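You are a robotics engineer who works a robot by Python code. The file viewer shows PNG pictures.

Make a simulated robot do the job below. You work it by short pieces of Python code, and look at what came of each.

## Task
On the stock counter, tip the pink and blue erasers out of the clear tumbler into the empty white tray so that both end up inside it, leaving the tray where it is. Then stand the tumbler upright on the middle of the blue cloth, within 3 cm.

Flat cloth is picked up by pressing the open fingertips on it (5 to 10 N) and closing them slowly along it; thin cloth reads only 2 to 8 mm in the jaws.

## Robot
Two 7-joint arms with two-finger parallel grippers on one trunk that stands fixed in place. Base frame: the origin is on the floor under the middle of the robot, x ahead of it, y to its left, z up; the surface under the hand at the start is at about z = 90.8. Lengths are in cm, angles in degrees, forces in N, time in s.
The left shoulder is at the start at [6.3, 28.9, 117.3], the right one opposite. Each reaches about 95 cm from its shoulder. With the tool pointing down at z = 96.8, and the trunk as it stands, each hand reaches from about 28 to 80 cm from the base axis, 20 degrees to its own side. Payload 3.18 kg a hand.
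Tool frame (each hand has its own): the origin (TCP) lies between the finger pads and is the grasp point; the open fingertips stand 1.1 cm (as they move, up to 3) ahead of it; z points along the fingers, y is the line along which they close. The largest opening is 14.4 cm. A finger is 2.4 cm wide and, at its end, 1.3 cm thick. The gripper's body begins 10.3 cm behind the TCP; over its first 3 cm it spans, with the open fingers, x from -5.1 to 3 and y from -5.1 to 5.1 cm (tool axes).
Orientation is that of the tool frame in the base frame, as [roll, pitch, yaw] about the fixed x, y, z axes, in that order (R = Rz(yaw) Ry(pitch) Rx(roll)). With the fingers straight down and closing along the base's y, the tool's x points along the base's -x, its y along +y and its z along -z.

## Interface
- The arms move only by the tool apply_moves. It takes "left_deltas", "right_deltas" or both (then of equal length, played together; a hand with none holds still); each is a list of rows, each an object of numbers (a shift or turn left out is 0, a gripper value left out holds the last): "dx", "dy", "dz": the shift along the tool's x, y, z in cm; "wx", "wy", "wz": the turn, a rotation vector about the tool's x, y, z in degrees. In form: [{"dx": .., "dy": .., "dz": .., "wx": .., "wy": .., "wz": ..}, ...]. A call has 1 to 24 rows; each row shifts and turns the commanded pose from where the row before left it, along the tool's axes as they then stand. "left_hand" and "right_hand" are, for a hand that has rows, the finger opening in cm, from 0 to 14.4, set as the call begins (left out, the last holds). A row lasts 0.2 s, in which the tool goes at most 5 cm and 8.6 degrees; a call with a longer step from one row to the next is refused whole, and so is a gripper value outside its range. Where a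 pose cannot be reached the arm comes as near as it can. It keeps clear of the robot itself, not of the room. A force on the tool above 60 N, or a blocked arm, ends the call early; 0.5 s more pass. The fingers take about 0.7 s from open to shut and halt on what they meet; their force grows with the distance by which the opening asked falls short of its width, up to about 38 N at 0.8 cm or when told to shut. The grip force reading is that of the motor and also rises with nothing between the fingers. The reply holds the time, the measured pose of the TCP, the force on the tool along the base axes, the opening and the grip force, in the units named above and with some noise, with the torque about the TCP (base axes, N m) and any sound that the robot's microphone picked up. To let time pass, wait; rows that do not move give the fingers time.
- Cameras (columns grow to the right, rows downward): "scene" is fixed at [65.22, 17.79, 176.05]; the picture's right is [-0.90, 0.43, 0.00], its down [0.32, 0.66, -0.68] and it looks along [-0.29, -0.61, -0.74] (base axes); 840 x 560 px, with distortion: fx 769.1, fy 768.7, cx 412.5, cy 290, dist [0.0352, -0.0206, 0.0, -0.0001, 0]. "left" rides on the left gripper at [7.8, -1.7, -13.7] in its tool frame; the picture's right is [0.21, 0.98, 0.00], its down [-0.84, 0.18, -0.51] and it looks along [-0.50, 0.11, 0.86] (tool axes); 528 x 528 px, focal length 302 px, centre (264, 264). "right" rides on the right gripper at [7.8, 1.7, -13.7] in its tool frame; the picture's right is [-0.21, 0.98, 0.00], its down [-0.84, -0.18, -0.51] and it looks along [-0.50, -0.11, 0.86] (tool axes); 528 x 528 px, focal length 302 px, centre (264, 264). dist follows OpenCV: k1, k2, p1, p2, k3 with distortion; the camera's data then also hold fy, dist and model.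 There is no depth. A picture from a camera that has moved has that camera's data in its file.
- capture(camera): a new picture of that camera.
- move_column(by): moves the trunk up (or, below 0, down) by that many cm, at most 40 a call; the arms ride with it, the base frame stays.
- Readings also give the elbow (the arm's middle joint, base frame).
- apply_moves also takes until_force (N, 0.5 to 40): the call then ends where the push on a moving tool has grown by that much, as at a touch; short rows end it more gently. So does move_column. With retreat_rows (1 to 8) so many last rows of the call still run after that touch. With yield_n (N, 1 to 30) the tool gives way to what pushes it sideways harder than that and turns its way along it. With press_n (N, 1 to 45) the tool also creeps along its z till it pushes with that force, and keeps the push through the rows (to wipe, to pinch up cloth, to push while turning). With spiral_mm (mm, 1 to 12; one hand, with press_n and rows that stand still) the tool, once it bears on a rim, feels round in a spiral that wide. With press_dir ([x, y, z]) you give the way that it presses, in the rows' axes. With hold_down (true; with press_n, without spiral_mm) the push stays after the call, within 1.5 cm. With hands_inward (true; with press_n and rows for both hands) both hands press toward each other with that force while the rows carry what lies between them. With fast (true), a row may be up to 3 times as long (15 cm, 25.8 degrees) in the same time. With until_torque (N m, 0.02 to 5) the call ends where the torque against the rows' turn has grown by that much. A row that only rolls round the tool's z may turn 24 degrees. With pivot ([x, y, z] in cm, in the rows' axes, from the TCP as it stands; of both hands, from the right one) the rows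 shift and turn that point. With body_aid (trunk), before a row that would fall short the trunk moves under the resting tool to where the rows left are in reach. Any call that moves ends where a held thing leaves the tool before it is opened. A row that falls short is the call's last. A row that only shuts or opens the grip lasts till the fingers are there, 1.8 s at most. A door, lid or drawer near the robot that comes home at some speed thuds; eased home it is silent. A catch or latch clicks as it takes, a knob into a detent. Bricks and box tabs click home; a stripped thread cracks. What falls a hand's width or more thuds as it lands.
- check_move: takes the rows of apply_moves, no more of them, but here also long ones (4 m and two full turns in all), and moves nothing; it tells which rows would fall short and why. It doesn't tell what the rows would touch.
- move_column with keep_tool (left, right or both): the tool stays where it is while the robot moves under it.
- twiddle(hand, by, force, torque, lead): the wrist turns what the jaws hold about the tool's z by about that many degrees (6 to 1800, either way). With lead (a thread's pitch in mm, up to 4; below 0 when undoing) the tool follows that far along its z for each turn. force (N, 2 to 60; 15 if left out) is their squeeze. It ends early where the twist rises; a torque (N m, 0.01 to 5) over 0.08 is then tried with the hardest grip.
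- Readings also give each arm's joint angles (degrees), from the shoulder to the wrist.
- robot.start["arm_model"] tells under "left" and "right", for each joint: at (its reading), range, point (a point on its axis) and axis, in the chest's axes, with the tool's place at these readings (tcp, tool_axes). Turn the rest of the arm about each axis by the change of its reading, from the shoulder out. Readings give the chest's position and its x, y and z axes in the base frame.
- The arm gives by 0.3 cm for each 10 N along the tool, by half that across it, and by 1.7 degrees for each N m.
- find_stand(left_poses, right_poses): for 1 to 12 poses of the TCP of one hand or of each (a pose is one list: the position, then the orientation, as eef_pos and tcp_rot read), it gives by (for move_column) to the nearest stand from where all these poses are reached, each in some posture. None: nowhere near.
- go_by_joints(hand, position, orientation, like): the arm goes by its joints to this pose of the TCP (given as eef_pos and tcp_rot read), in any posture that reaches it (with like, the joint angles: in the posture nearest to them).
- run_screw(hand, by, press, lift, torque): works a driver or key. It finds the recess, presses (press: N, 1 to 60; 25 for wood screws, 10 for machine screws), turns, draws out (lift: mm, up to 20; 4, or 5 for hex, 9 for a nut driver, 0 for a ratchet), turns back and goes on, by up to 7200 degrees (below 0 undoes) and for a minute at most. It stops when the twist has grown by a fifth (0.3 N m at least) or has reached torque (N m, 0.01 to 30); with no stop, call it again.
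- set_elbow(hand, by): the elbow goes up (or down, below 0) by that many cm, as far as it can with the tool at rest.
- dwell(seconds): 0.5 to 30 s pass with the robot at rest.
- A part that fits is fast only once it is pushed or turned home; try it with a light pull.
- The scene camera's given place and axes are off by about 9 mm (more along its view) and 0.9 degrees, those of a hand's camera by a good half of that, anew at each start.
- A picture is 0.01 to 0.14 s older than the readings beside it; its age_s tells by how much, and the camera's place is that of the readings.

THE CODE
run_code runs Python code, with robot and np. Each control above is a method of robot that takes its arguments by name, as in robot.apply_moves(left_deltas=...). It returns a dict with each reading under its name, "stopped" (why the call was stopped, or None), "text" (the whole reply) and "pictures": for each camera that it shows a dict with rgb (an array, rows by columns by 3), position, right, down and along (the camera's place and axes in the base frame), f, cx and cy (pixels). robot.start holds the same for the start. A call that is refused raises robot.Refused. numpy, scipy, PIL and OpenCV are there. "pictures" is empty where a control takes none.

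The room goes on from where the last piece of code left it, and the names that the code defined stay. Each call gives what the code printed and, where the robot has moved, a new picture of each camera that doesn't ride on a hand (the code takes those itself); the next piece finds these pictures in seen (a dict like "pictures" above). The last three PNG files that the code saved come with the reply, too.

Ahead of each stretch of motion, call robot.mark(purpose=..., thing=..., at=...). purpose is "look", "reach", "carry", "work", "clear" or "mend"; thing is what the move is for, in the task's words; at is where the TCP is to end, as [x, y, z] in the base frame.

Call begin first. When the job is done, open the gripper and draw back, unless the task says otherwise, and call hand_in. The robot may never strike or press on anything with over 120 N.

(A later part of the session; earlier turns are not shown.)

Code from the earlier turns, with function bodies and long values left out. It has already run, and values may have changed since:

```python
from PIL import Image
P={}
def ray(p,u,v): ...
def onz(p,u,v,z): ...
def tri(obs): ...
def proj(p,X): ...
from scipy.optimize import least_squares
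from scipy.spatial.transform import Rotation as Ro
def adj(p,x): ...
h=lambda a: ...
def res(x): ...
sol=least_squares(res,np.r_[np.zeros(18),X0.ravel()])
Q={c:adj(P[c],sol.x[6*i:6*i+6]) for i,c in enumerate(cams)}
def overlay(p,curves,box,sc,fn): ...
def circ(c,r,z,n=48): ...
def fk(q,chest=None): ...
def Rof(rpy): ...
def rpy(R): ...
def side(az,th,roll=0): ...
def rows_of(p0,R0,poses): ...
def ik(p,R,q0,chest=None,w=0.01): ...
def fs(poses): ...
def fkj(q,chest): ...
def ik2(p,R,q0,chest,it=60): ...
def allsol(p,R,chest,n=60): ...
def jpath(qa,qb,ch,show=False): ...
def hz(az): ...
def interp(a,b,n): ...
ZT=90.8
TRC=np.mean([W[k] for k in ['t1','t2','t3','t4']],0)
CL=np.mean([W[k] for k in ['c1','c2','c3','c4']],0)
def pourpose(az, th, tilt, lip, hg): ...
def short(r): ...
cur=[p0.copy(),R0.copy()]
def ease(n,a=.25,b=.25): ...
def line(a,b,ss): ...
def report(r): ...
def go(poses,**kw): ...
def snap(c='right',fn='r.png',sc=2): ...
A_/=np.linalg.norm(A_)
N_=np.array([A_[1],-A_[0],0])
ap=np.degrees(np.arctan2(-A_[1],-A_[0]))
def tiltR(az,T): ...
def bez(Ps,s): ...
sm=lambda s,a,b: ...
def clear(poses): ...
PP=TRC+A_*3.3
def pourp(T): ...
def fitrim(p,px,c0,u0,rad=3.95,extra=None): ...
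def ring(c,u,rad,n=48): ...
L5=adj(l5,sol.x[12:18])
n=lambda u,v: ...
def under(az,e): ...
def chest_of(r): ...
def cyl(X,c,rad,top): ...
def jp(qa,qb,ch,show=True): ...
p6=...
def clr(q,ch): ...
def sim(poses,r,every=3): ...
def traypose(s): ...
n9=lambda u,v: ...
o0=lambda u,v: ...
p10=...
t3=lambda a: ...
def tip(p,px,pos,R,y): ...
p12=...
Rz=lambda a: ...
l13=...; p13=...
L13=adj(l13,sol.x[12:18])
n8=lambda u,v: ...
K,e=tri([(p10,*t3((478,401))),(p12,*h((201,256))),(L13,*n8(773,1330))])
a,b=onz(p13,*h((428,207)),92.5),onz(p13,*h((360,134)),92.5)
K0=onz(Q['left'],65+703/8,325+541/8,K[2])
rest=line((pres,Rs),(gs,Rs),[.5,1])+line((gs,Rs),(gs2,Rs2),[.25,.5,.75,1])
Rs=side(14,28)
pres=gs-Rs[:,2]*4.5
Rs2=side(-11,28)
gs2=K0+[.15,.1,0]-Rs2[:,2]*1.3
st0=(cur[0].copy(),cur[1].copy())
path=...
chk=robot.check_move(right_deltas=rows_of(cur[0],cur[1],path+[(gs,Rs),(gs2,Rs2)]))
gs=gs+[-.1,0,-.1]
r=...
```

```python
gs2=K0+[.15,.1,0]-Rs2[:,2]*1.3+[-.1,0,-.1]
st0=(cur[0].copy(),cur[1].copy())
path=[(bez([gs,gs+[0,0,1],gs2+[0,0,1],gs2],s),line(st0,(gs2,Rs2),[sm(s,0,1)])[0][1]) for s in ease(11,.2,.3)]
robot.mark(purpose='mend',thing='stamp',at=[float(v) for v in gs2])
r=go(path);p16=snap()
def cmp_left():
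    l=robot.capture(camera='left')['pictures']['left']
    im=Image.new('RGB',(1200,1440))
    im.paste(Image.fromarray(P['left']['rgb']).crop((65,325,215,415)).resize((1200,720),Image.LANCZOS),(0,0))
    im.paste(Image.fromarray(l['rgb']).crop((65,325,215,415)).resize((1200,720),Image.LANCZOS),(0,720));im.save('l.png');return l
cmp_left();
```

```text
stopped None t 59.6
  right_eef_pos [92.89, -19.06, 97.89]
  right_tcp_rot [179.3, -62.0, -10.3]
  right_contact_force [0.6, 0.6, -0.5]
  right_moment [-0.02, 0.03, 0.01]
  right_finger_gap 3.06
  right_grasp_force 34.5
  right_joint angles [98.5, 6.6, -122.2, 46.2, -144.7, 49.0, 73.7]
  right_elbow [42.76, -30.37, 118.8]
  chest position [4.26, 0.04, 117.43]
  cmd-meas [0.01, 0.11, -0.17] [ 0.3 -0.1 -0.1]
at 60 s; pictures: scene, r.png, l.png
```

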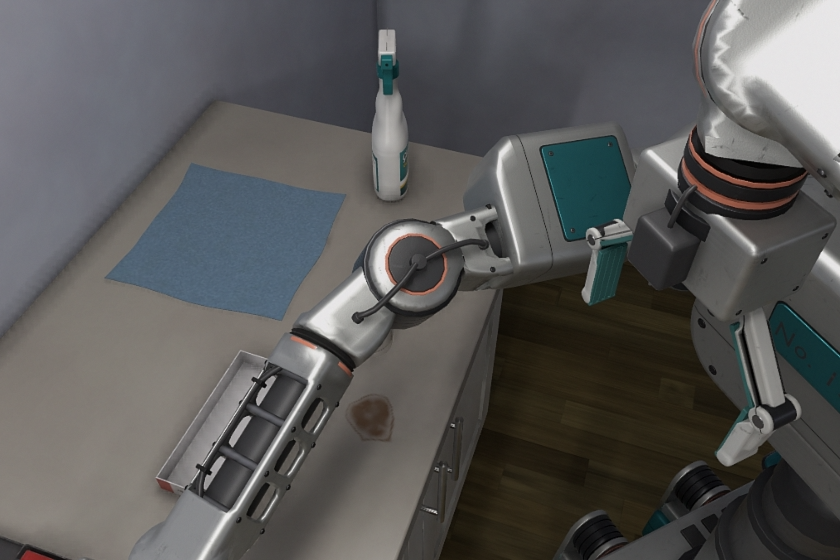

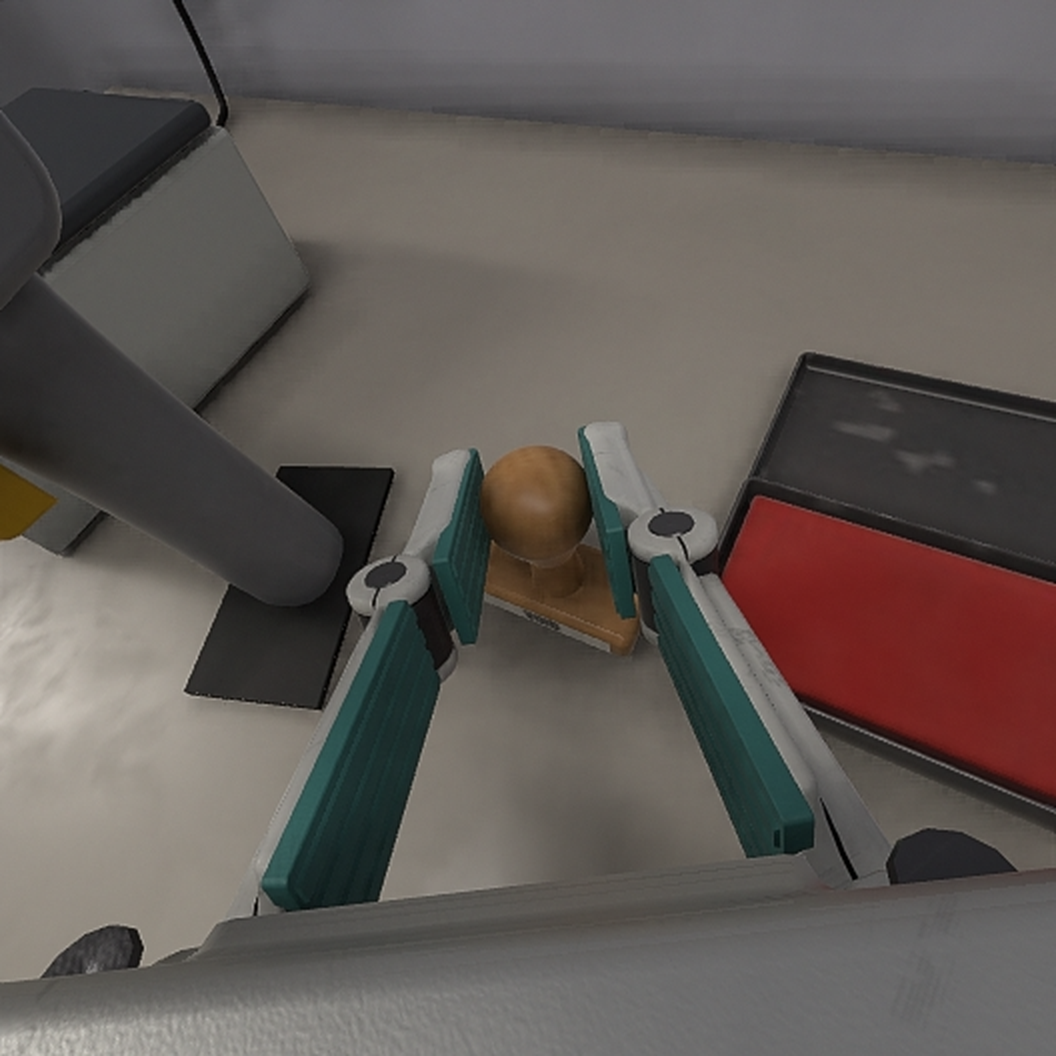

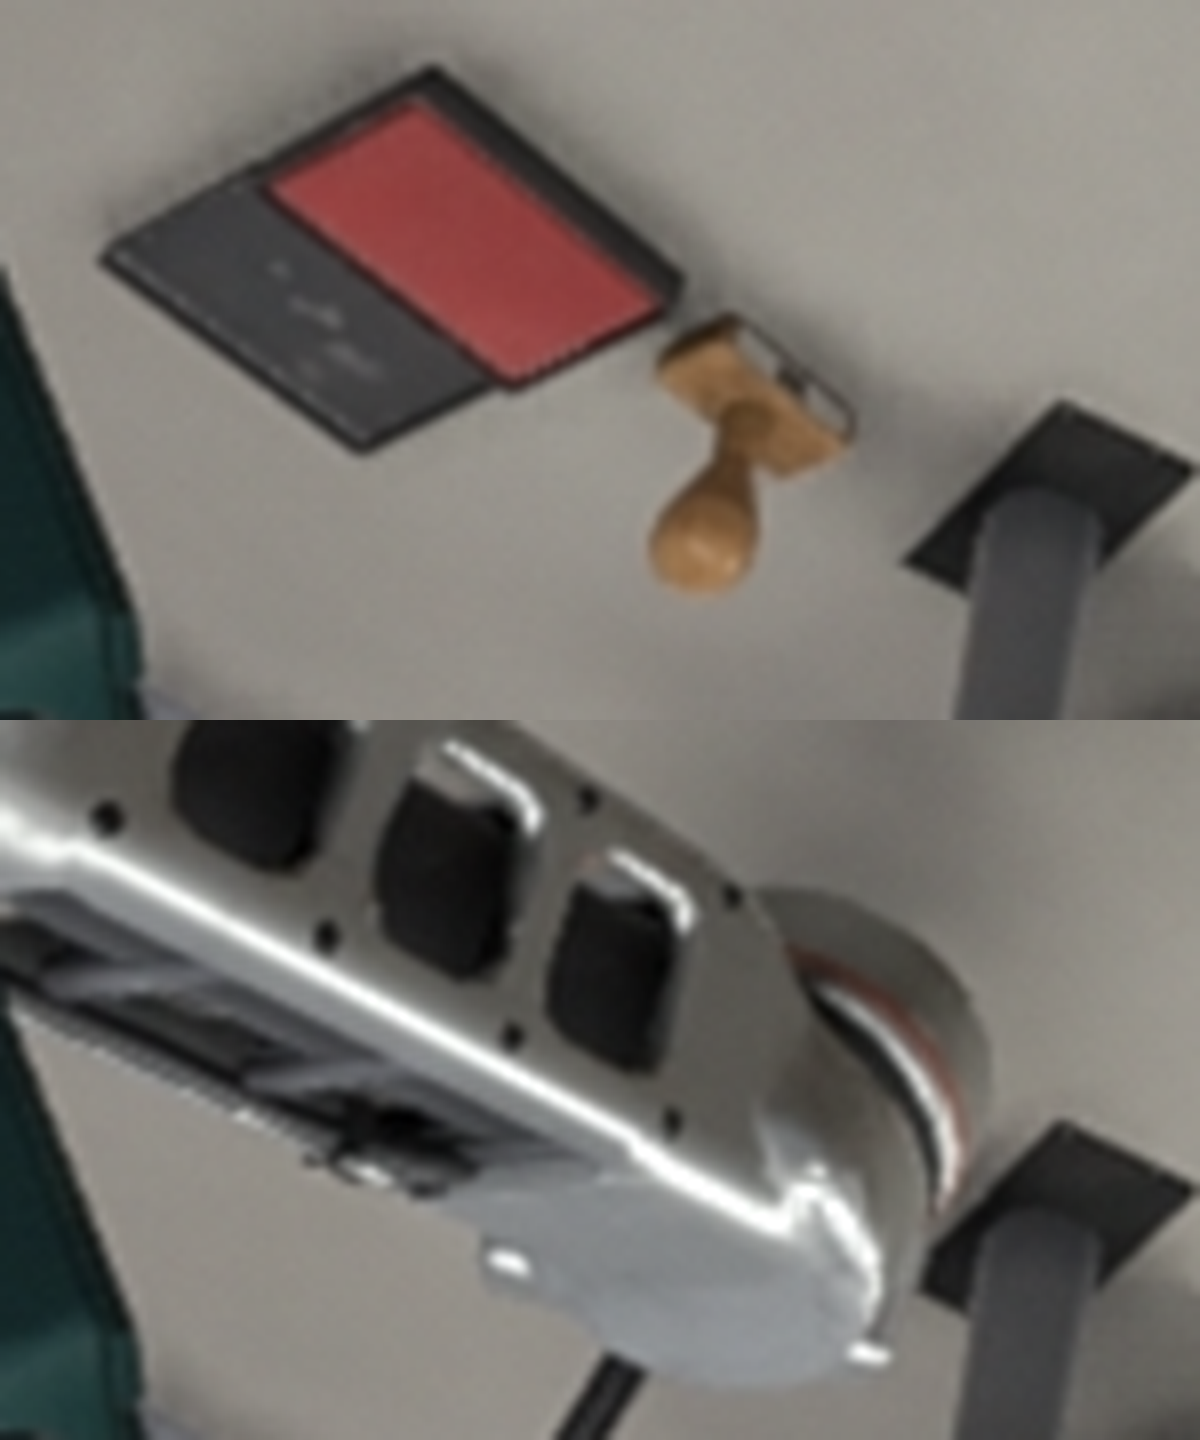

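```python
rim6=np.array([(645,362),(600,372),(570,405),(561,445),(572,490),(600,520),(645,531),(690,520),(718,495),(700,383),(675,367)])/2
pp=np.array([onz(p6,*a,99.85) for a in rim6])
f=least_squares(lambda x:np.linalg.norm(pp[:,:2]-x[:2],axis=1)-x[2],[41,-45,4]);print(f.x)
print(onz(adj(seen['scene'],sol.x[:6]),365.7,296.3,99.85))
C2=f.x[:2]
def plan(azg,th,psi,azpl):
    Rg=side(azg,th);pg=np.r_[C2,ZT+4.6];pre=pg-Rg[:,2]*6+[0,0,4.5]
    st0=(cur[0].copy(),cur[1].copy())
    a=[(bez([st0[0],st0[0]-st0[1][:,2]*14,pre+[14,4,5],pre],s),line(st0,(pre,Rg),[sm(s,.05,1)])[0][1]) for s in ease(22,.25,.25)]
    b=line((pre,Rg),(pg,Rg),[.5,1])
    tR=lambda T:Ro.from_rotvec(np.cross([0,0,1],hz(ap))*np.radians(T)).as_matrix()@side(ap+psi,th)
    ks=[(pg,Rg),(pg+[1,0,6],Rg),(PP+[0,0,2],tR(50))]+[(np.r_[PP[:2],100],tR(T)) for T in (80,110,135)]+[(np.r_[PP[:2],104],tR(80)),(np.array([58,-55,104]),side(azpl,th+15)),(np.r_[CL[:2],101],side(azpl,th)),(np.r_[CL[:2],95.6],side(azpl,th))]
    return a,b,ks
def sim2(keys,q,ch,show=False):
    out=[]
    for a,b in zip(keys,keys[1:]):
        m=99;em=0
        for p,R in line(a,b,np.linspace(0,1,7)[1:]):
            q,e,pts=ik2(p,R,q,ch);m=min(m,clr(q,ch)[0]);em=max(em,e)
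        out.append((m,em))
        if show: print(b[0],q,pts[3],round(m,1),round(em,1))
    return np.array(out)
qn=np.array(r['right_joint angles']);CH=chest_of(r)
for psi in [-35,-20,0,20,35]:
    a,b,ks=plan(-97,32,psi,-85);keys=[tuple(cur)]+a[5::4]+ks
    o_=sim2(keys,qn,CH,psi in(0,));print(psi,o_[:,0],o_[:,1].max())
    print(short(robot.check_move(right_deltas=rows_of(cur[0],cur[1],keys[1:]))))
```

```text
[ 41.2 -45.6   4. ]
[ 41.1 -45.4  99.8]
-35 [26.7 26.8 28.3 24.5 22.5 17.1 17.4 17.1  5.   0.9  1.1  0.3  8.7  1.2  0. ] 1.457916726994258
right hand would fall short: row 14, 15 (row 14: joint 3, 5 at its end (1 is at the shoulder); short by 3.2 cm and 3.0 degrees; another posture of the
-20 [26.7 26.8 28.3 24.5 22.5 17.1 17.4 16.4  2.9 -0.8 -0.6 -1.3  6.1  1.2  0. ] 1.457916726994375
right hand would fall short: row 14, 15 (row 14: joint 3, 5 at its end (1 is at the shoulder); short by 3.1 cm and 3.0 degrees; another posture of the
[ 84.4 -19.9 101.2] [ 110.9   14.3 -127.2   75.9 -153.2   68.6   85.5] [ 41.1 -35.4 126.3] 26.7 0.0
[ 71.5 -25.5 104.3] [ 123.2   13.2 -132.7   94.3 -148.2  100.9   93.9] [ 38.5 -34.9 133.3] 26.8 0.0
[ 57.8 -33.1 105.4] [ 130.2   14.4 -136.6  103.  -136.9  125.3  101.8] [ 36.3 -35.8 136.9] 28.3 0.0
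[ 45.8 -39.2 104.2] [ 133.2   23.6 -139.2  115.4 -131.6  136.7  113. ] [ 34.  -41.6 137.4] 24.5 0.0
[ 41.9 -40.6 103.1] [ 133.3   27.5 -139.4  122.3 -132.1  138.1  118.2] [ 33.3 -43.8 136.8] 22.5 0.0
[ 41.2 -45.6  95.4] [ 124.7   33.8 -144.8  123.3 -140.3  132.1  125.3] [ 34.3 -47.6 131.4] 17.1 0.0
[ 42.2 -45.6 101.4] [ 134.1   33.2 -145.5  123.1 -136.7  134.1  117.4] [ 31.8 -47.3 135.9] 17.4 0.0
[ 64.  -36.1 102.7] [ 113.8   35.9 -110.    68.8 -114.4  119.3  125.7] [ 35.9 -47.8 127.2] 15.3 0.0
[ 64.  -36.1 100. ] [ 100.7   58.9  -90.9   92.3 -107.7   87.5  144.1] [ 27.5 -58.4 120. ] 1.4 0.0
[ 64.  -36.1 100. ] [ 82.4  74.8 -79.9 103.8 -87.3  47.2 144.8] [ 18.7 -63.1 115.5] -1.2 0.0
[ 64.  -36.1 100. ] [ 51.6  78.1 -60.6 104.  -29.1  21.8  93.8] [ 14.9 -63.9 111.7] -1.1 0.0
[ 64.  -36.1 104. ] [ 108.8   58.   -96.2   90.8 -104.1   89.6  142.7] [ 27.5 -58.  122.8] -1.7 0.0
[ 58 -55 104] [ 132.    46.7 -138.1   96.5 -140.7  116.2   85.6] [ 28.4 -53.9 132. ] 4.7 0.0
[ 52.1 -73.9 101. ] [ 133.4   65.2 -147.    95.7 -164.   111.3   78.9] [ 20.8 -61.2 126.1] 1.2 1.5
[ 52.1 -73.9  95.6] [ 125.9   64.5 -147.    95.1 -164.   106.5   87.4] [ 22.2 -60.9 124.4] 0.0 1.4
0 [26.7 26.8 28.3 24.5 22.5 17.1 17.4 15.3  1.4 -1.2 -1.1 -1.7  4.7  1.2  0. ] 1.4579167269943434
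right hand would fall short: row 14, 15 (row 14: joint 3, 5 at its end (1 is at the shoulder); short by 3.1 cm and 3.0 degrees; another posture of the
20 [26.7 26.8 28.3 24.5 22.5 17.1 17.4 13.7  0.8 -0.3  2.5  2.7  2.2  1.2  0. ] 1.4579167269943805
right hand would fall short: row 14, 15 (row 14: joint 3, 5 at its end (1 is at the shoulder); short by 3.0 cm and 3.0 degrees; another posture of the
35 [26.7 26.8 28.3 24.5 22.5 17.1 17.4 12.7  0.9 -0.2  5.   4.3  1.6  1.2  0. ] 1.457916726994366
right hand would fall short: row 14, 15 (row 14: joint 3, 5 at its end (1 is at the shoulder); short by 3.5 cm and 3.0 degrees; another posture of the
at 60 s; pictures: scene
```

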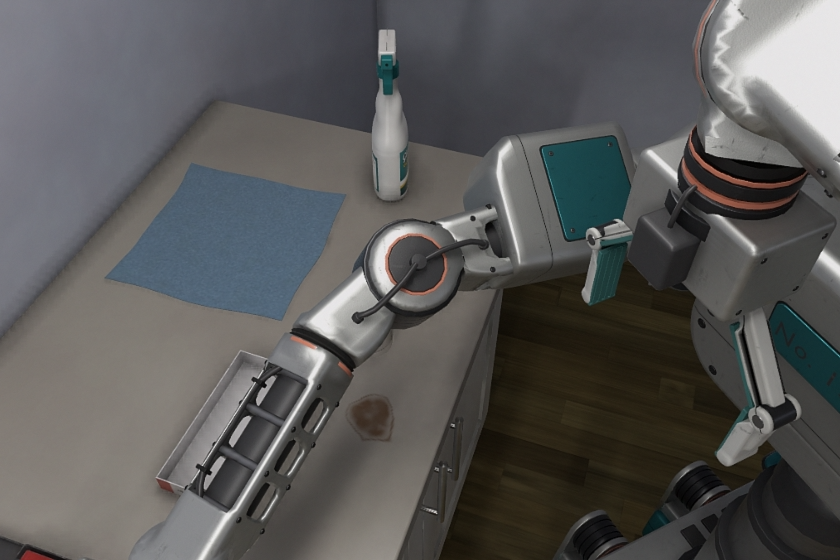

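```python
hg=4.6
def TR(M,T,psi,th): return Ro.from_rotvec(np.cross([0,0,1],hz(M))*np.radians(T)).as_matrix()@side(M+psi,th)
camb=np.array([[7.8+i*2,1.7+j*2,-13.7+k*2] for i in(-1,1) for j in(-1,1) for k in(-1,1)])
bodyb=np.array([[i,j,k] for i in(-5.1,3) for j in(-5.1,5.1) for k in(-10.3,-17)]+[[i,j,-3] for i in(-1.5,1.5) for j in(-6.5,6.5)])
def lows(p,R,cupT):
    over=lambda X,m:(abs((X-TRC)@A_)<10+m)&(abs((X-TRC)@N_)<5.8+m)
    out=[]
    for Bx in (cupT,camb,bodyb):
        X=Bx@R.T+p;out.append((X[:,2]-np.where(over(X,1.5),93.3,90.8)).min())
    return np.array(out)
for th,azg in [(32,-97),(30,-90),(28,-85)]:
  for M in [44,55,65]:
    for psi in [-25,-40]:
        a,b,ks=plan(azg,th,0,-70);pg,Rg=ks[0]
        cupT=(np.r_[circ(C2,4.1,99.85),circ(C2,3.55,90.8)]-pg)@Rg
        Pp=TRC-hz(M)*3.3;Pp[2]=100.3
        ks=ks[:2]+[(Pp+[0,0,2],line(ks[0],(Pp,TR(M,90,psi,th)),[.5])[0][1])]+[(Pp,TR(M,T,psi,th)) for T in (90,115,135)]
        keys=[tuple(cur)]+a[5::4]+ks
        o_=sim2(keys,qn,CH,(th,M,psi)==(30,55,-40))
        print(th,M,psi,'bottle',o_[:,0].min().round(1),'err',o_[:,1].max().round(1),'lows',lows(*ks[-1],cupT),short(robot.check_move(right_deltas=rows_of(cur[0],cur[1],keys[1:])))[:130])
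```

```text
32 44 -25 bottle 17.1 err 2.8 lows [ 1.  -0.3  4.2] right hand would fall short: row 11 (row 11: joint 3, 6 at its end (1 is at the shoulder); short by 0.2 cm and 8.0 degrees; the la
32 44 -40 bottle 17.1 err 7.8 lows [ 1.  -0.8  3. ] right hand would fall short: row 11 (row 11: joint 3, 5, 6 at its end (1 is at the shoulder); short by 0.0 cm and 7.0 degrees; ano
32 55 -25 bottle 17.1 err 1.4 lows [ 1.  -0.3  4.2] every row is in reach
32 55 -40 bottle 17.1 err 4.3 lows [ 1.  -0.8  3. ] right hand would fall short: row 11 (row 11: joint 3, 5 at its end (1 is at the shoulder); short by 0.0 cm and 4.0 degrees; anothe
32 65 -25 bottle 17.1 err 0.0 lows [ 1.  -0.3  4.2] every row is in reach
32 65 -40 bottle 17.1 err 1.4 lows [ 1.  -0.8  3. ] right hand would fall short: row 11 (row 11: joint 3, 5 at its end (1 is at the shoulder); short by 0.2 cm and 4.0 degrees; anothe
30 44 -25 bottle 18.1 err 2.0 lows [1.  0.1 4.3] right hand would fall short: row 11 (row 11: joint 3, 6 at its end (1 is at the shoulder); short by 0.1 cm and 6.0 degrees; the la
30 44 -40 bottle 18.1 err 1.9 lows [ 1.  -0.4  3.1] right hand would fall short: row 11 (row 11: joint 3, 5 at its end (1 is at the shoulder); short by 0.1 cm and 4.0 degrees; anothe
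30 55 -25 bottle 18.1 err 0.0 lows [1.  0.1 4.3] every row is in reach
[ 84.3 -19.9 101.2] [ 110.9   14.6 -127.2   76.4 -153.5   68.3   85.6] [ 41.  -35.6 126.3] 26.5 0.0
[ 71.3 -25.5 104.2] [ 123.7   14.2 -133.    96.9 -150.    99.9   94.4] [ 38.3 -35.5 133.5] 26.6 0.0
[ 57.3 -33.  105.2] [ 131.1   15.2 -136.8  108.  -139.7  123.9  102.9] [ 35.9 -36.3 137.4] 27.9 0.0
[ 45.2 -39.  104. ] [ 133.9   23.2 -139.3  121.1 -134.8  135.4  114.2] [ 33.8 -41.3 137.8] 24.8 0.0
[ 41.2 -40.4 102.9] [ 133.8   26.5 -139.7  127.8 -135.2  137.1  119.4] [ 33.3 -43.2 137.2] 23.1 0.0
[ 41.2 -45.6  95.4] [ 125.3   32.1 -146.7  127.7 -144.4  131.2  125.9] [ 34.6 -46.7 131.9] 18.1 0.0
[ 42.2 -45.6 101.4] [ 135.    32.1 -146.7  127.9 -140.4  132.6  118. ] [ 31.7 -46.7 136.4] 18.4 0.0
[ 59.7 -41.  102.3] [ 130.1   17.8 -147.    98.7 -130.   112.3   47.6] [ 36.  -38.3 136.3] 21.7 0.0
[ 59.7 -41.  100.3] [ 131.8   22.  -147.   100.6 -123.6  101.9  -13.1] [ 34.8 -40.9 136.6] 24.7 0.0
[ 59.7 -41.  100.3] [ 121.    12.5 -147.    89.5 -138.4  127.2  -38.1] [ 39.3 -35.1 131.7] 25.3 0.0
[ 59.7 -41.  100.3] [ 112.1    8.7 -147.    82.  -164.   153.   -67.9] [ 41.4 -32.6 126.4] 27.9 0.5
30 55 -40 bottle 18.1 err 0.5 lows [ 1.  -0.4  3.1] every row is in reach
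30 65 -25 bottle 18.1 err 0.0 lows [1.  0.1 4.3] every row is in reach
30 65 -40 bottle 18.1 err 0.8 lows [ 1.  -0.4  3.1] every row is in reach
28 44 -25 bottle 18.1 err 1.2 lows [1.  0.6 4.4] right hand would fall short: row 11 (row 11: joint 3, 6 at its end (1 is at the shoulder); short by 0.1 cm and 4.0 degrees; the la
28 44 -40 bottle 18.1 err 2.0 lows [ 1.  -0.   3.2] every row is in reach
28 55 -25 bottle 18.1 err 0.0 lows [1.  0.6 4.4] every row is in reach
28 55 -40 bottle 18.1 err 0.0 lows [ 1.  -0.   3.2] every row is in reach
28 65 -25 bottle 18.1 err 0.0 lows [1.  0.6 4.4] every row is in reach
28 65 -40 bottle 18.1 err 0.1 lows [ 1.  -0.   3.2] every row is in reach
at 60 s; pictures: scene
```

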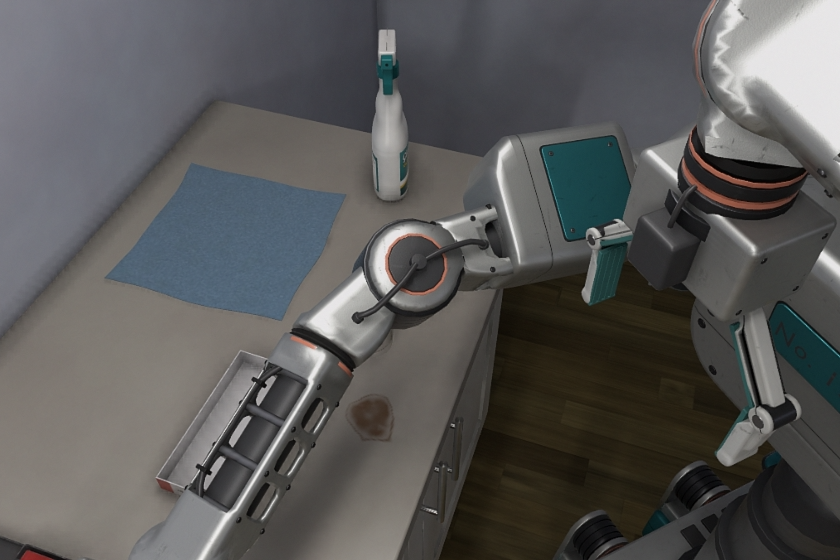

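```python
for th,azg in [(28,-85),(26,-85)]:
  for azpl in [-80,-70,-60,-50,-35]:
    M,psi=57,-30
    a,b,ks=plan(azg,th,0,-70);pg,Rg=ks[0]
    Pp=TRC-hz(M)*3.3;Pp[2]=100.3
    ks=ks[:2]+[(Pp+[0,0,2],line(ks[0],(Pp,TR(M,90,psi,th)),[.5])[0][1])]+[(Pp,TR(M,T,psi,th)) for T in (90,115,135)]
    ks+=[(Pp+[0,0,4],TR(M,90,psi,th)),(np.array([56,-57,104]),side(azpl,th)),(np.r_[CL[:2],100],side(azpl,th)),(np.r_[CL[:2],95.6],side(azpl,th))]
    keys=[tuple(cur)]+a[5::4]+ks
    o_=sim2(keys,qn,CH,(th,azpl)==(28,-60))
    print(th,azpl,'bottle',o_[-4:,0],'err',o_[:,1].max().round(1),short(robot.check_move(right_deltas=rows_of(cur[0],cur[1],keys[1:])))[:130])
```

```text
28 -80 bottle [13.6  9.   0.9  0.1] err 3.5 right hand would fall short: row 14, 15 (row 14: joint 3, 5 at its end (1 is at the shoulder); short by 15.2 cm and 0.0 degrees; a
28 -70 bottle [13.6  7.1 -1.3 -2.1] err 4.9 right hand would fall short: row 13, 14, 15 (row 13: joint 3, 5 at its end (1 is at the shoulder); short by 1.3 cm and 8.0 degrees
[ 84.3 -19.8 101.2] [ 111.    14.8 -127.3   76.7 -153.9   68.2   85.7] [ 41.  -35.7 126.3] 26.5 0.0
[ 71.1 -25.4 104.1] [ 123.9   14.8 -133.4   98.7 -151.6   99.4   94.8] [ 38.2 -35.9 133.6] 26.4 0.0
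[ 57.  -32.9 105.1] [ 131.7   15.4 -137.3  111.6 -142.2  123.2  103.8] [ 35.7 -36.5 137.6] 27.7 0.0
[ 44.7 -38.9 103.8] [ 134.2   22.3 -139.8  125.3 -137.5  135.   115.3] [ 33.9 -40.8 138. ] 25.2 0.0
[ 40.8 -40.3 102.7] [ 133.7   25.2 -140.2  131.8 -138.   137.   120.6] [ 33.6 -42.5 137.4] 23.8 0.0
[ 41.2 -45.6  95.4] [ 124.3   31.8 -147.   130.7 -150.6  134.   124.4] [ 34.9 -46.6 131.4] 18.1 0.0
[ 42.2 -45.6 101.4] [ 134.3   32.3 -146.6  131.2 -146.3  134.9  116.5] [ 31.9 -46.8 136.1] 18.3 0.0
[ 59.8 -41.1 102.3] [ 132.8   22.4 -145.9  103.2 -129.8  106.3   46. ] [ 34.4 -41.1 137.1] 21.1 0.0
[ 59.8 -41.1 100.3] [ 133.4   24.7 -147.    97.7 -114.7   96.9  -23.9] [ 33.8 -42.5 137. ] 23.7 0.0
[ 59.8 -41.1 100.3] [ 122.6   13.5 -147.    86.  -129.2  122.4  -45. ] [ 38.8 -35.7 132.5] 24.5 0.0
[ 59.8 -41.1 100.3] [ 112.5    8.4 -147.    77.1 -155.5  149.5  -72.7] [ 41.4 -32.4 126.7] 27.7 0.0
[ 59.8 -41.1 104.3] [ 116.6   39.5 -112.8   96.9 -155.5  137.7  -51.6] [ 34.2 -49.8 128. ] 13.6 0.0
[ 56 -57 104] [ 139.1   55.5 -147.   117.5 -164.   110.9   83.5] [ 23.5 -57.8 131.3] 4.9 2.4
[ 52.1 -73.9 100. ] [ 143.    81.4 -147.   102.8 -164.    90.4   62.7] [ 12.9 -64.6 121.1] -3.6 5.6
[ 52.1 -73.9  95.6] [ 136.    80.1 -147.   101.6 -164.    85.6   70. ] [ 13.9 -64.4 120.8] -4.0 5.8
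28 -60 bottle [13.6  4.9 -3.6 -4. ] err 5.8 right hand would fall short: row 13, 14, 15 (row 13: joint 3, 5 at its end (1 is at the shoulder); short by 2.7 cm and 20.0 degree
28 -50 bottle [13.6  2.8 -2.9 -1.5] err 12.4 right hand would fall short: row 13, 14, 15 (row 13: joint 3, 5 at its end (1 is at the shoulder); short by 3.2 cm and 22.0 degree
28 -35 bottle [13.6  0.6 -1.4 -1.1] err 3.9 right hand would fall short: row 13, 14, 15 (row 13: joint 3, 5 at its end (1 is at the shoulder); short by 3.0 cm and 19.0 degree
26 -80 bottle [13.4  8.6  1.4  0.6] err 4.1 right hand would fall short: row 14, 15 (row 14: joint 3, 5 at its end (1 is at the shoulder); short by 16.9 cm and 1.0 degrees; a
26 -70 bottle [13.4  6.9 -1.  -1.6] err 5.6 right hand would fall short: row 13, 14, 15 (row 13: joint 3, 5 at its end (1 is at the shoulder); short by 2.3 cm and 16.0 degree
26 -60 bottle [13.4  5.  -3.5 -4. ] err 6.6 right hand would fall short: row 13, 14, 15 (row 13: joint 3, 5 at its end (1 is at the shoulder); short by 3.5 cm and 26.0 degree
26 -50 bottle [13.4  2.9 -3.  -0.1] err 27.4 right hand would fall short: row 13, 14, 15 (row 13: joint 3, 5 at its end (1 is at the shoulder); short by 4.0 cm and 27.0 degree
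26 -35 bottle [13.4  0.6 -1.2 -0.8] err 16.6 right hand would fall short: row 13, 14, 15 (row 13: joint 3, 5 at its end (1 is at the shoulder); short by 3.7 cm and 24.0 degree
at 60 s; pictures: scene
```

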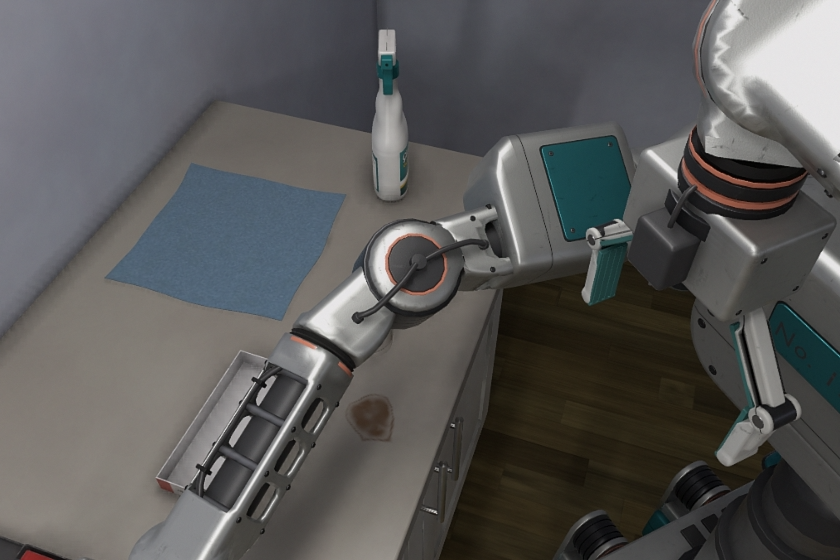

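```python
for th,azg in [(28,-90),(30,-90),(32,-90),(35,-90)]:
  for azpl in [-90,-100,-110,-120,-130]:
    M,psi=60,-30
    a,b,ks=plan(azg,th,0,-70);pg,Rg=ks[0]
    Pp=TRC-hz(M)*3.3;Pp[2]=100.3
    ks=ks[:2]+[(Pp+[0,0,2],line(ks[0],(Pp,TR(M,90,psi,th)),[.5])[0][1])]+[(Pp,TR(M,T,psi,th)) for T in (90,115,135)]
    ks+=[(Pp+[0,0,4],TR(M,90,psi,th)),(np.array([56,-57,104]),side(azpl,th)),(np.r_[CL[:2],100],side(azpl,th)),(np.r_[CL[:2],95.6],side(azpl,th))]
    keys=[tuple(cur)]+a[5::4]+ks
    o_=sim2(keys,qn,CH)
    q,e,pts=ik2(*ks[-1],[120,50,-140,80,-160,120,90],CH)
    print(th,azpl,'bottle',o_[-2:,0],'err',o_[-2:,1],q,short(robot.check_move(right_deltas=rows_of(cur[0],cur[1],keys[1:])))[:130].replace('(1 is at the shoulder)',''))
```

```text
28 -90 bottle [2.6 1.7] err [1.7 1.7] [ 122.    59.6 -147.    91.2 -164.   111.1   90.3] right hand would fall short: row 14, 15 (row 14: joint 3, 5 at its end ; short by 9.0 cm and 0.0 degrees; an
28 -100 bottle [3.9 2.8] err [0. 0.] [ 117.9   56.1 -144.6   85.4 -163.   118.    90.6] every row is in reach
28 -110 bottle [4.8 4. ] err [0. 0.] [ 113.4   51.  -142.8   74.7 -157.3  122.3   89.4] every row is in reach
28 -120 bottle [6.4 6. ] err [0. 0.] [ 108.7   45.7 -141.8   61.8 -151.9  126.4   86.4] every row is in reach
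28 -130 bottle [9.2 9.1] err [0. 0.] [ 102.6   39.7 -141.9   45.1 -146.6  130.5   80.8] every row is in reach
30 -90 bottle [2.2 1.2] err [1.1 1.1] [ 123.3   61.1 -147.    92.4 -164.   110.5   89.9] right hand would fall short: row 14, 15 (row 14: joint 3, 5 at its end ; short by 5.7 cm and 1.0 degrees; an
30 -100 bottle [3.3 2.2] err [0. 0.] [ 118.4   57.1 -143.6   85.4 -161.9  117.2   89.9] every row is in reach
30 -110 bottle [4.3 3.4] err [0. 0.] [ 114.    52.  -141.8   74.9 -156.5  121.6   89. ] every row is in reach
30 -120 bottle [5.9 5.4] err [0. 0.] [ 109.3   46.8 -140.8   62.3 -151.2  125.7   86.4] every row is in reach
30 -130 bottle [8.6 8.5] err [0. 0.] [ 103.5   40.9 -140.8   46.2 -146.1  129.8   81.3] every row is in reach
32 -90 bottle [1.7 0.7] err [0.6 0.5] [ 124.5   62.5 -147.    93.7 -164.   109.9   89.4] right hand would fall short: row 14 (row 14: joint 3, 5 at its end ; short by 2.3 cm and 1.0 degrees; anothe
32 -100 bottle [2.7 1.6] err [0. 0.] [ 118.9   58.1 -142.6   85.4 -160.8  116.4   89. ] every row is in reach
32 -110 bottle [3.8 2.9] err [0. 0.] [ 114.5   53.  -140.8   75.1 -155.6  120.8   88.5] every row is in reach
32 -120 bottle [5.3 4.8] err [0. 0.] [ 109.9   47.8 -139.8   62.9 -150.5  125.    86.4] every row is in reach
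32 -130 bottle [8.  7.9] err [0. 0.] [ 104.5   42.1 -139.7   47.4 -145.6  129.2   81.9] every row is in reach
35 -90 bottle [ 1.  -0.2] err [0. 0.] [ 123.8   65.  -143.2   93.7 -164.   110.2   86.3] right hand would fall short: row 11 (row 11: joint 3, 5 at its end ; short by 0.0 cm and 3.0 degrees; anothe
35 -100 bottle [1.8 0.8] err [0. 0.] [ 119.5   59.6 -141.    85.3 -159.   115.2   87.7] right hand would fall short: row 11 (row 11: joint 3, 5 at its end ; short by 0.0 cm and 3.0 degrees; anothe
35 -110 bottle [3.  2.1] err [0. 0.] [ 115.2   54.5 -139.3   75.4 -154.2  119.7   87.8] right hand would fall short: row 11 (row 11: joint 3, 5 at its end ; short by 0.0 cm and 3.0 degrees; anothe
35 -120 bottle [4.6 3.9] err [0. 0.] [ 110.8   49.3 -138.3   63.6 -149.4  123.9   86.2] right hand would fall short: row 11 (row 11: joint 3, 5 at its end ; short by 0.0 cm and 3.0 degrees; anothe
35 -130 bottle [7.1 6.9] err [0. 0.] [ 105.6   43.8 -138.1   48.9 -144.8  128.2   82.6] right hand would fall short: row 11 (row 11: joint 3, 5 at its end ; short by 0.0 cm and 3.0 degrees; anothe
at 60 s; pictures: scene
```

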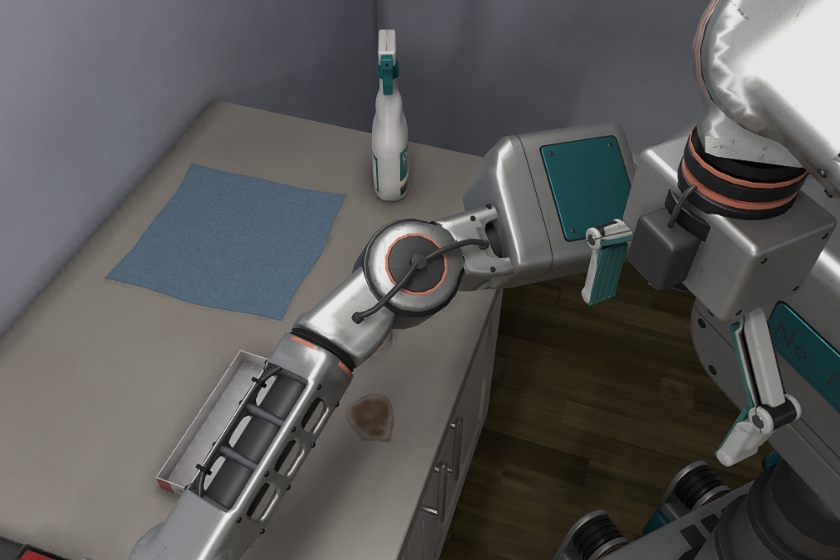

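```python
TH=28;AZG=-90;hg=4.6
Rg=side(AZG,TH);pg=np.r_[C2,ZT+hg];pre=pg-Rg[:,2]*6+[0,0,5.3]
r=go([(cur[0]-[0,0,.05],cur[1].copy())],right_hand=6.5)
st0=(cur[0].copy(),cur[1].copy())
path=[(bez([st0[0],st0[0]-st0[1][:,2]*14,pre+[14,4,5],pre],s),line(st0,(pre,Rg),[.5*sm(s,.06,1)+.5*np.clip((s-.06)/.94,0,1)])[0][1]) for s in ease(22,.25,.25)]
rw=rows_of(cur[0],cur[1],path);print(max(np.linalg.norm([w['wx'],w['wy'],w['wz']]) for w in rw),max(np.linalg.norm([w['dx'],w['dy'],w['dz']]) for w in rw))
chk=robot.check_move(right_deltas=rows_of(cur[0],cur[1],path+[(pg,Rg)]));print(chk['text'])
if 'every row' in chk['text'] and r['right_finger_gap']>6:
    robot.mark(purpose='reach',thing='clear tumbler',at=[float(v) for v in pg])
    r=go(path,right_hand=10.6);p17=snap()
    overlay(p17,[circ(C2,4.0,99.85),circ(C2,3.5,90.8)],(0,0,528,528),2,'r.png')
    l17=cmp_left()
```

```text
stopped None t 60.4
  right_eef_pos [92.89, -19.09, 97.85]
  right_tcp_rot [-179.7, -62.2, -11.2]
  right_contact_force [-0.2, -0.3, 1.2]
  right_moment [-0.01, -0.02, 0.01]
  right_finger_gap 6.48
  right_grasp_force 0.1
  right_joint angles [98.4, 6.8, -122.1, 46.5, -145.1, 48.8, 74.5]
  right_elbow [42.65, -30.31, 118.93]
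  chest position [4.27, 0.03, 117.43]
  cmd-meas [0.01, 0.14, -0.18] [-0.1  0.2 -0.1]
6.344118026877218 3.999241994980265
every row is in reach
stopped None t 65.4
  right_eef_pos [41.3, -40.53, 103.65]
  right_tcp_rot [-179.6, -61.9, -90.3]
  right_contact_force [0.3, 0.4, 0.3]
  right_moment [-0.01, -0.03, 0.03]
  right_finger_gap 10.58
  right_grasp_force 0.1
  right_joint angles [135.1, 24.3, -141.3, 127.6, -133.7, 136.4, 119.9]
  right_elbow [33.23, -42.11, 138.04]
  chest position [4.25, -0.02, 117.5]
  cmd-meas [-0.06, 0.22, -0.13] [-0.1  0.2 -0.1]
at 65 s; pictures: scene, r.png, l.png
```

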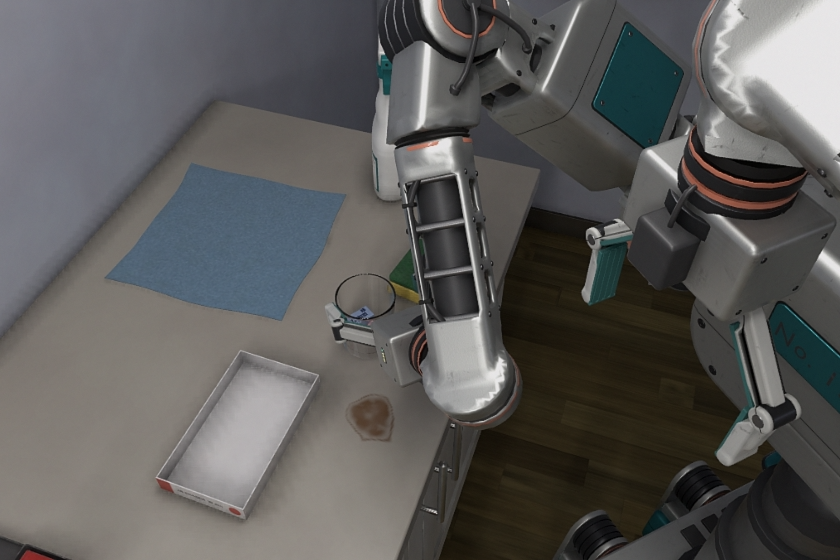

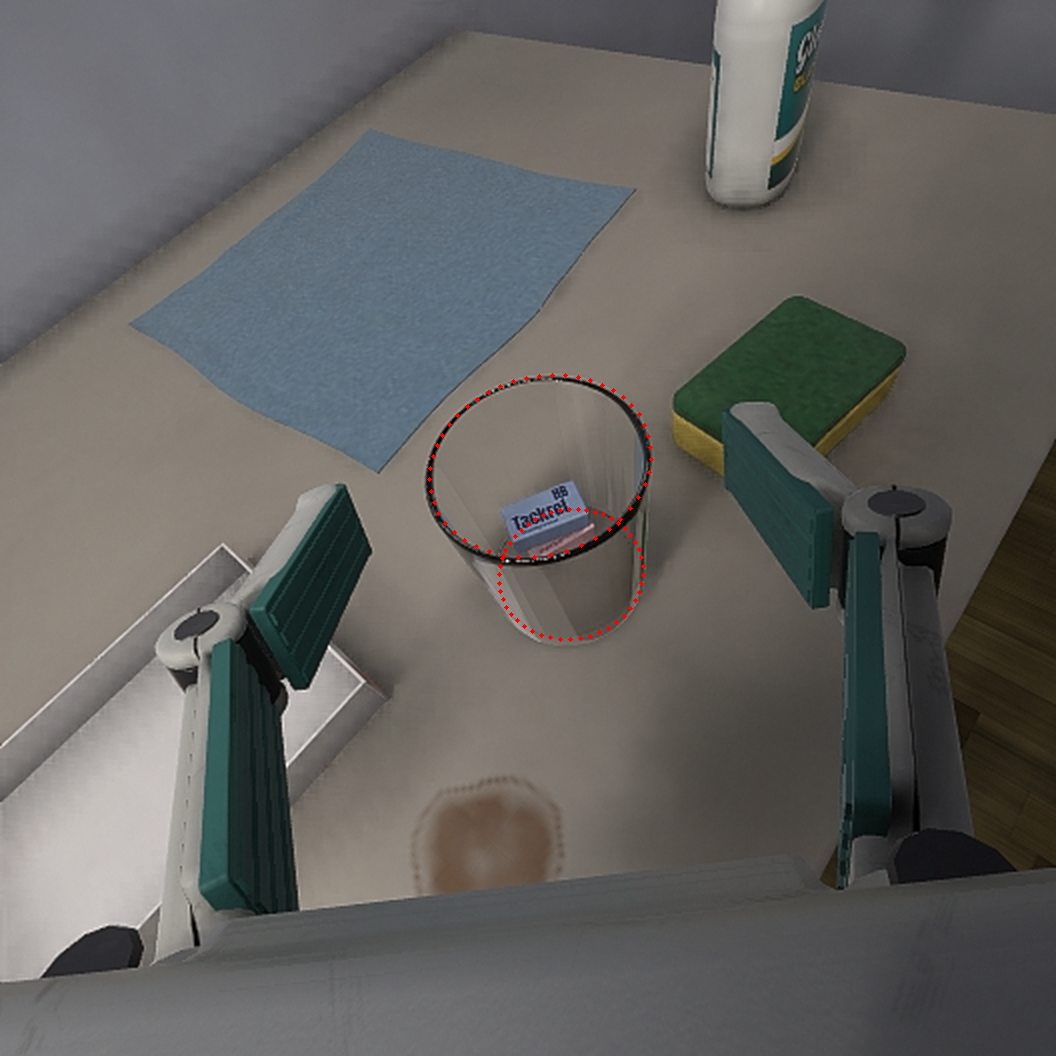

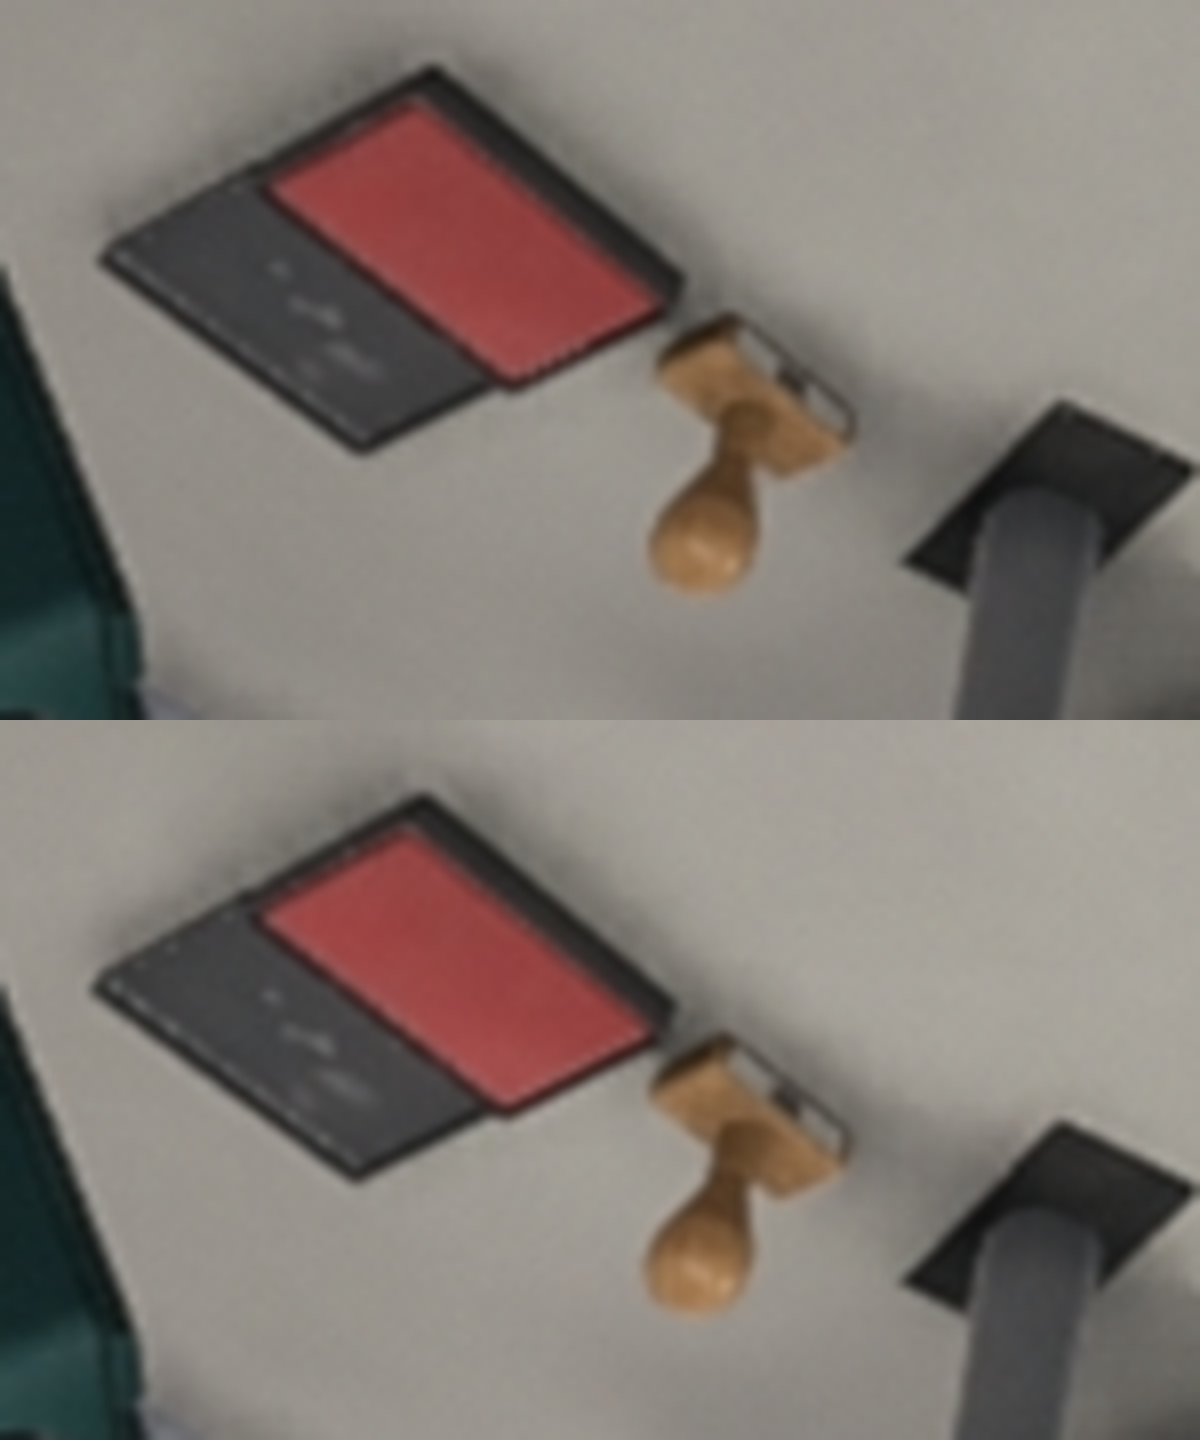

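```python
pg=pg+[0,.25,-.1]
r=go(line(cur,(pg,Rg),ease(7,.25,.4)))
if not r['stopped']:
    r=go([(pg,Rg)],right_hand=6.0);p18=snap(fn='r0.png');zg=r['right_eef_pos'][2];pgm=np.array(r['right_eef_pos']);Rgm=Rof(r['right_tcp_rot'])
    if r['right_grasp_force']>30:
        M,psi=58,-30;Pp=TRC-hz(M)*3.3;Pp[2]=100.3
        robot.mark(purpose='carry',thing='clear tumbler',at=[float(v) for v in Pp+[0,0,2]])
        r=go([(bez([pg,pg+[0,0,4],pg+[2,.5,7]],s),Rg) for s in ease(7,.35,.25)]);p19=snap()
```

```text
stopped None t 67.2
  right_eef_pos [41.36, -45.43, 95.36]
  right_tcp_rot [-179.7, -62.0, -90.4]
  right_contact_force [0.4, 0.2, 0.2]
  right_moment [-0.03, -0.02, 0.0]
  right_finger_gap 10.58
  right_grasp_force 0.0
  right_joint angles [124.1, 30.6, -146.8, 126.8, -145.3, 132.9, 125.9]
  right_elbow [35.12, -45.95, 131.87]
  chest position [4.24, -0.03, 117.53]
  cmd-meas [-0.12, 0.07, -0.06] [0.  0.1 0.1]
stopped None t 67.9
  right_eef_pos [41.35, -45.43, 95.38]
  right_tcp_rot [-179.5, -62.0, -90.4]
  right_contact_force [0.0, 0.5, 0.7]
  right_mean force [-0.21, -0.12, -0.1]
  right_moment [0.02, -0.06, -0.01]
  right_finger_gap 7.44
  right_grasp_force 37.6
  right_joint angles [124.1, 30.6, -146.8, 126.9, -145.3, 132.9, 126.0]
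  right_elbow [35.12, -45.95, 131.87]
  chest position [4.23, -0.03, 117.53]
  cmd-meas [-0.11, 0.07, -0.08] [ 0.   0.2 -0. ]
stopped None t 69.8
  right_eef_pos [43.25, -45.08, 102.38]
  right_tcp_rot [179.9, -62.2, -89.9]
  right_contact_force [-0.5, -0.2, -2.9]
  right_moment [0.03, 0.03, -0.05]
  right_finger_gap 7.44
  right_grasp_force 38.0
  right_joint angles [134.9, 29.4, -146.6, 125.5, -140.1, 134.1, 116.0]
  right_elbow [32.09, -45.13, 137.09]
  chest position [4.25, -0.04, 117.52]
  cmd-meas [-0.01, 0.22, -0.08] [ 0.2 -0.  -0. ]
at 70 s; pictures: scene, r0.png, r.png
```

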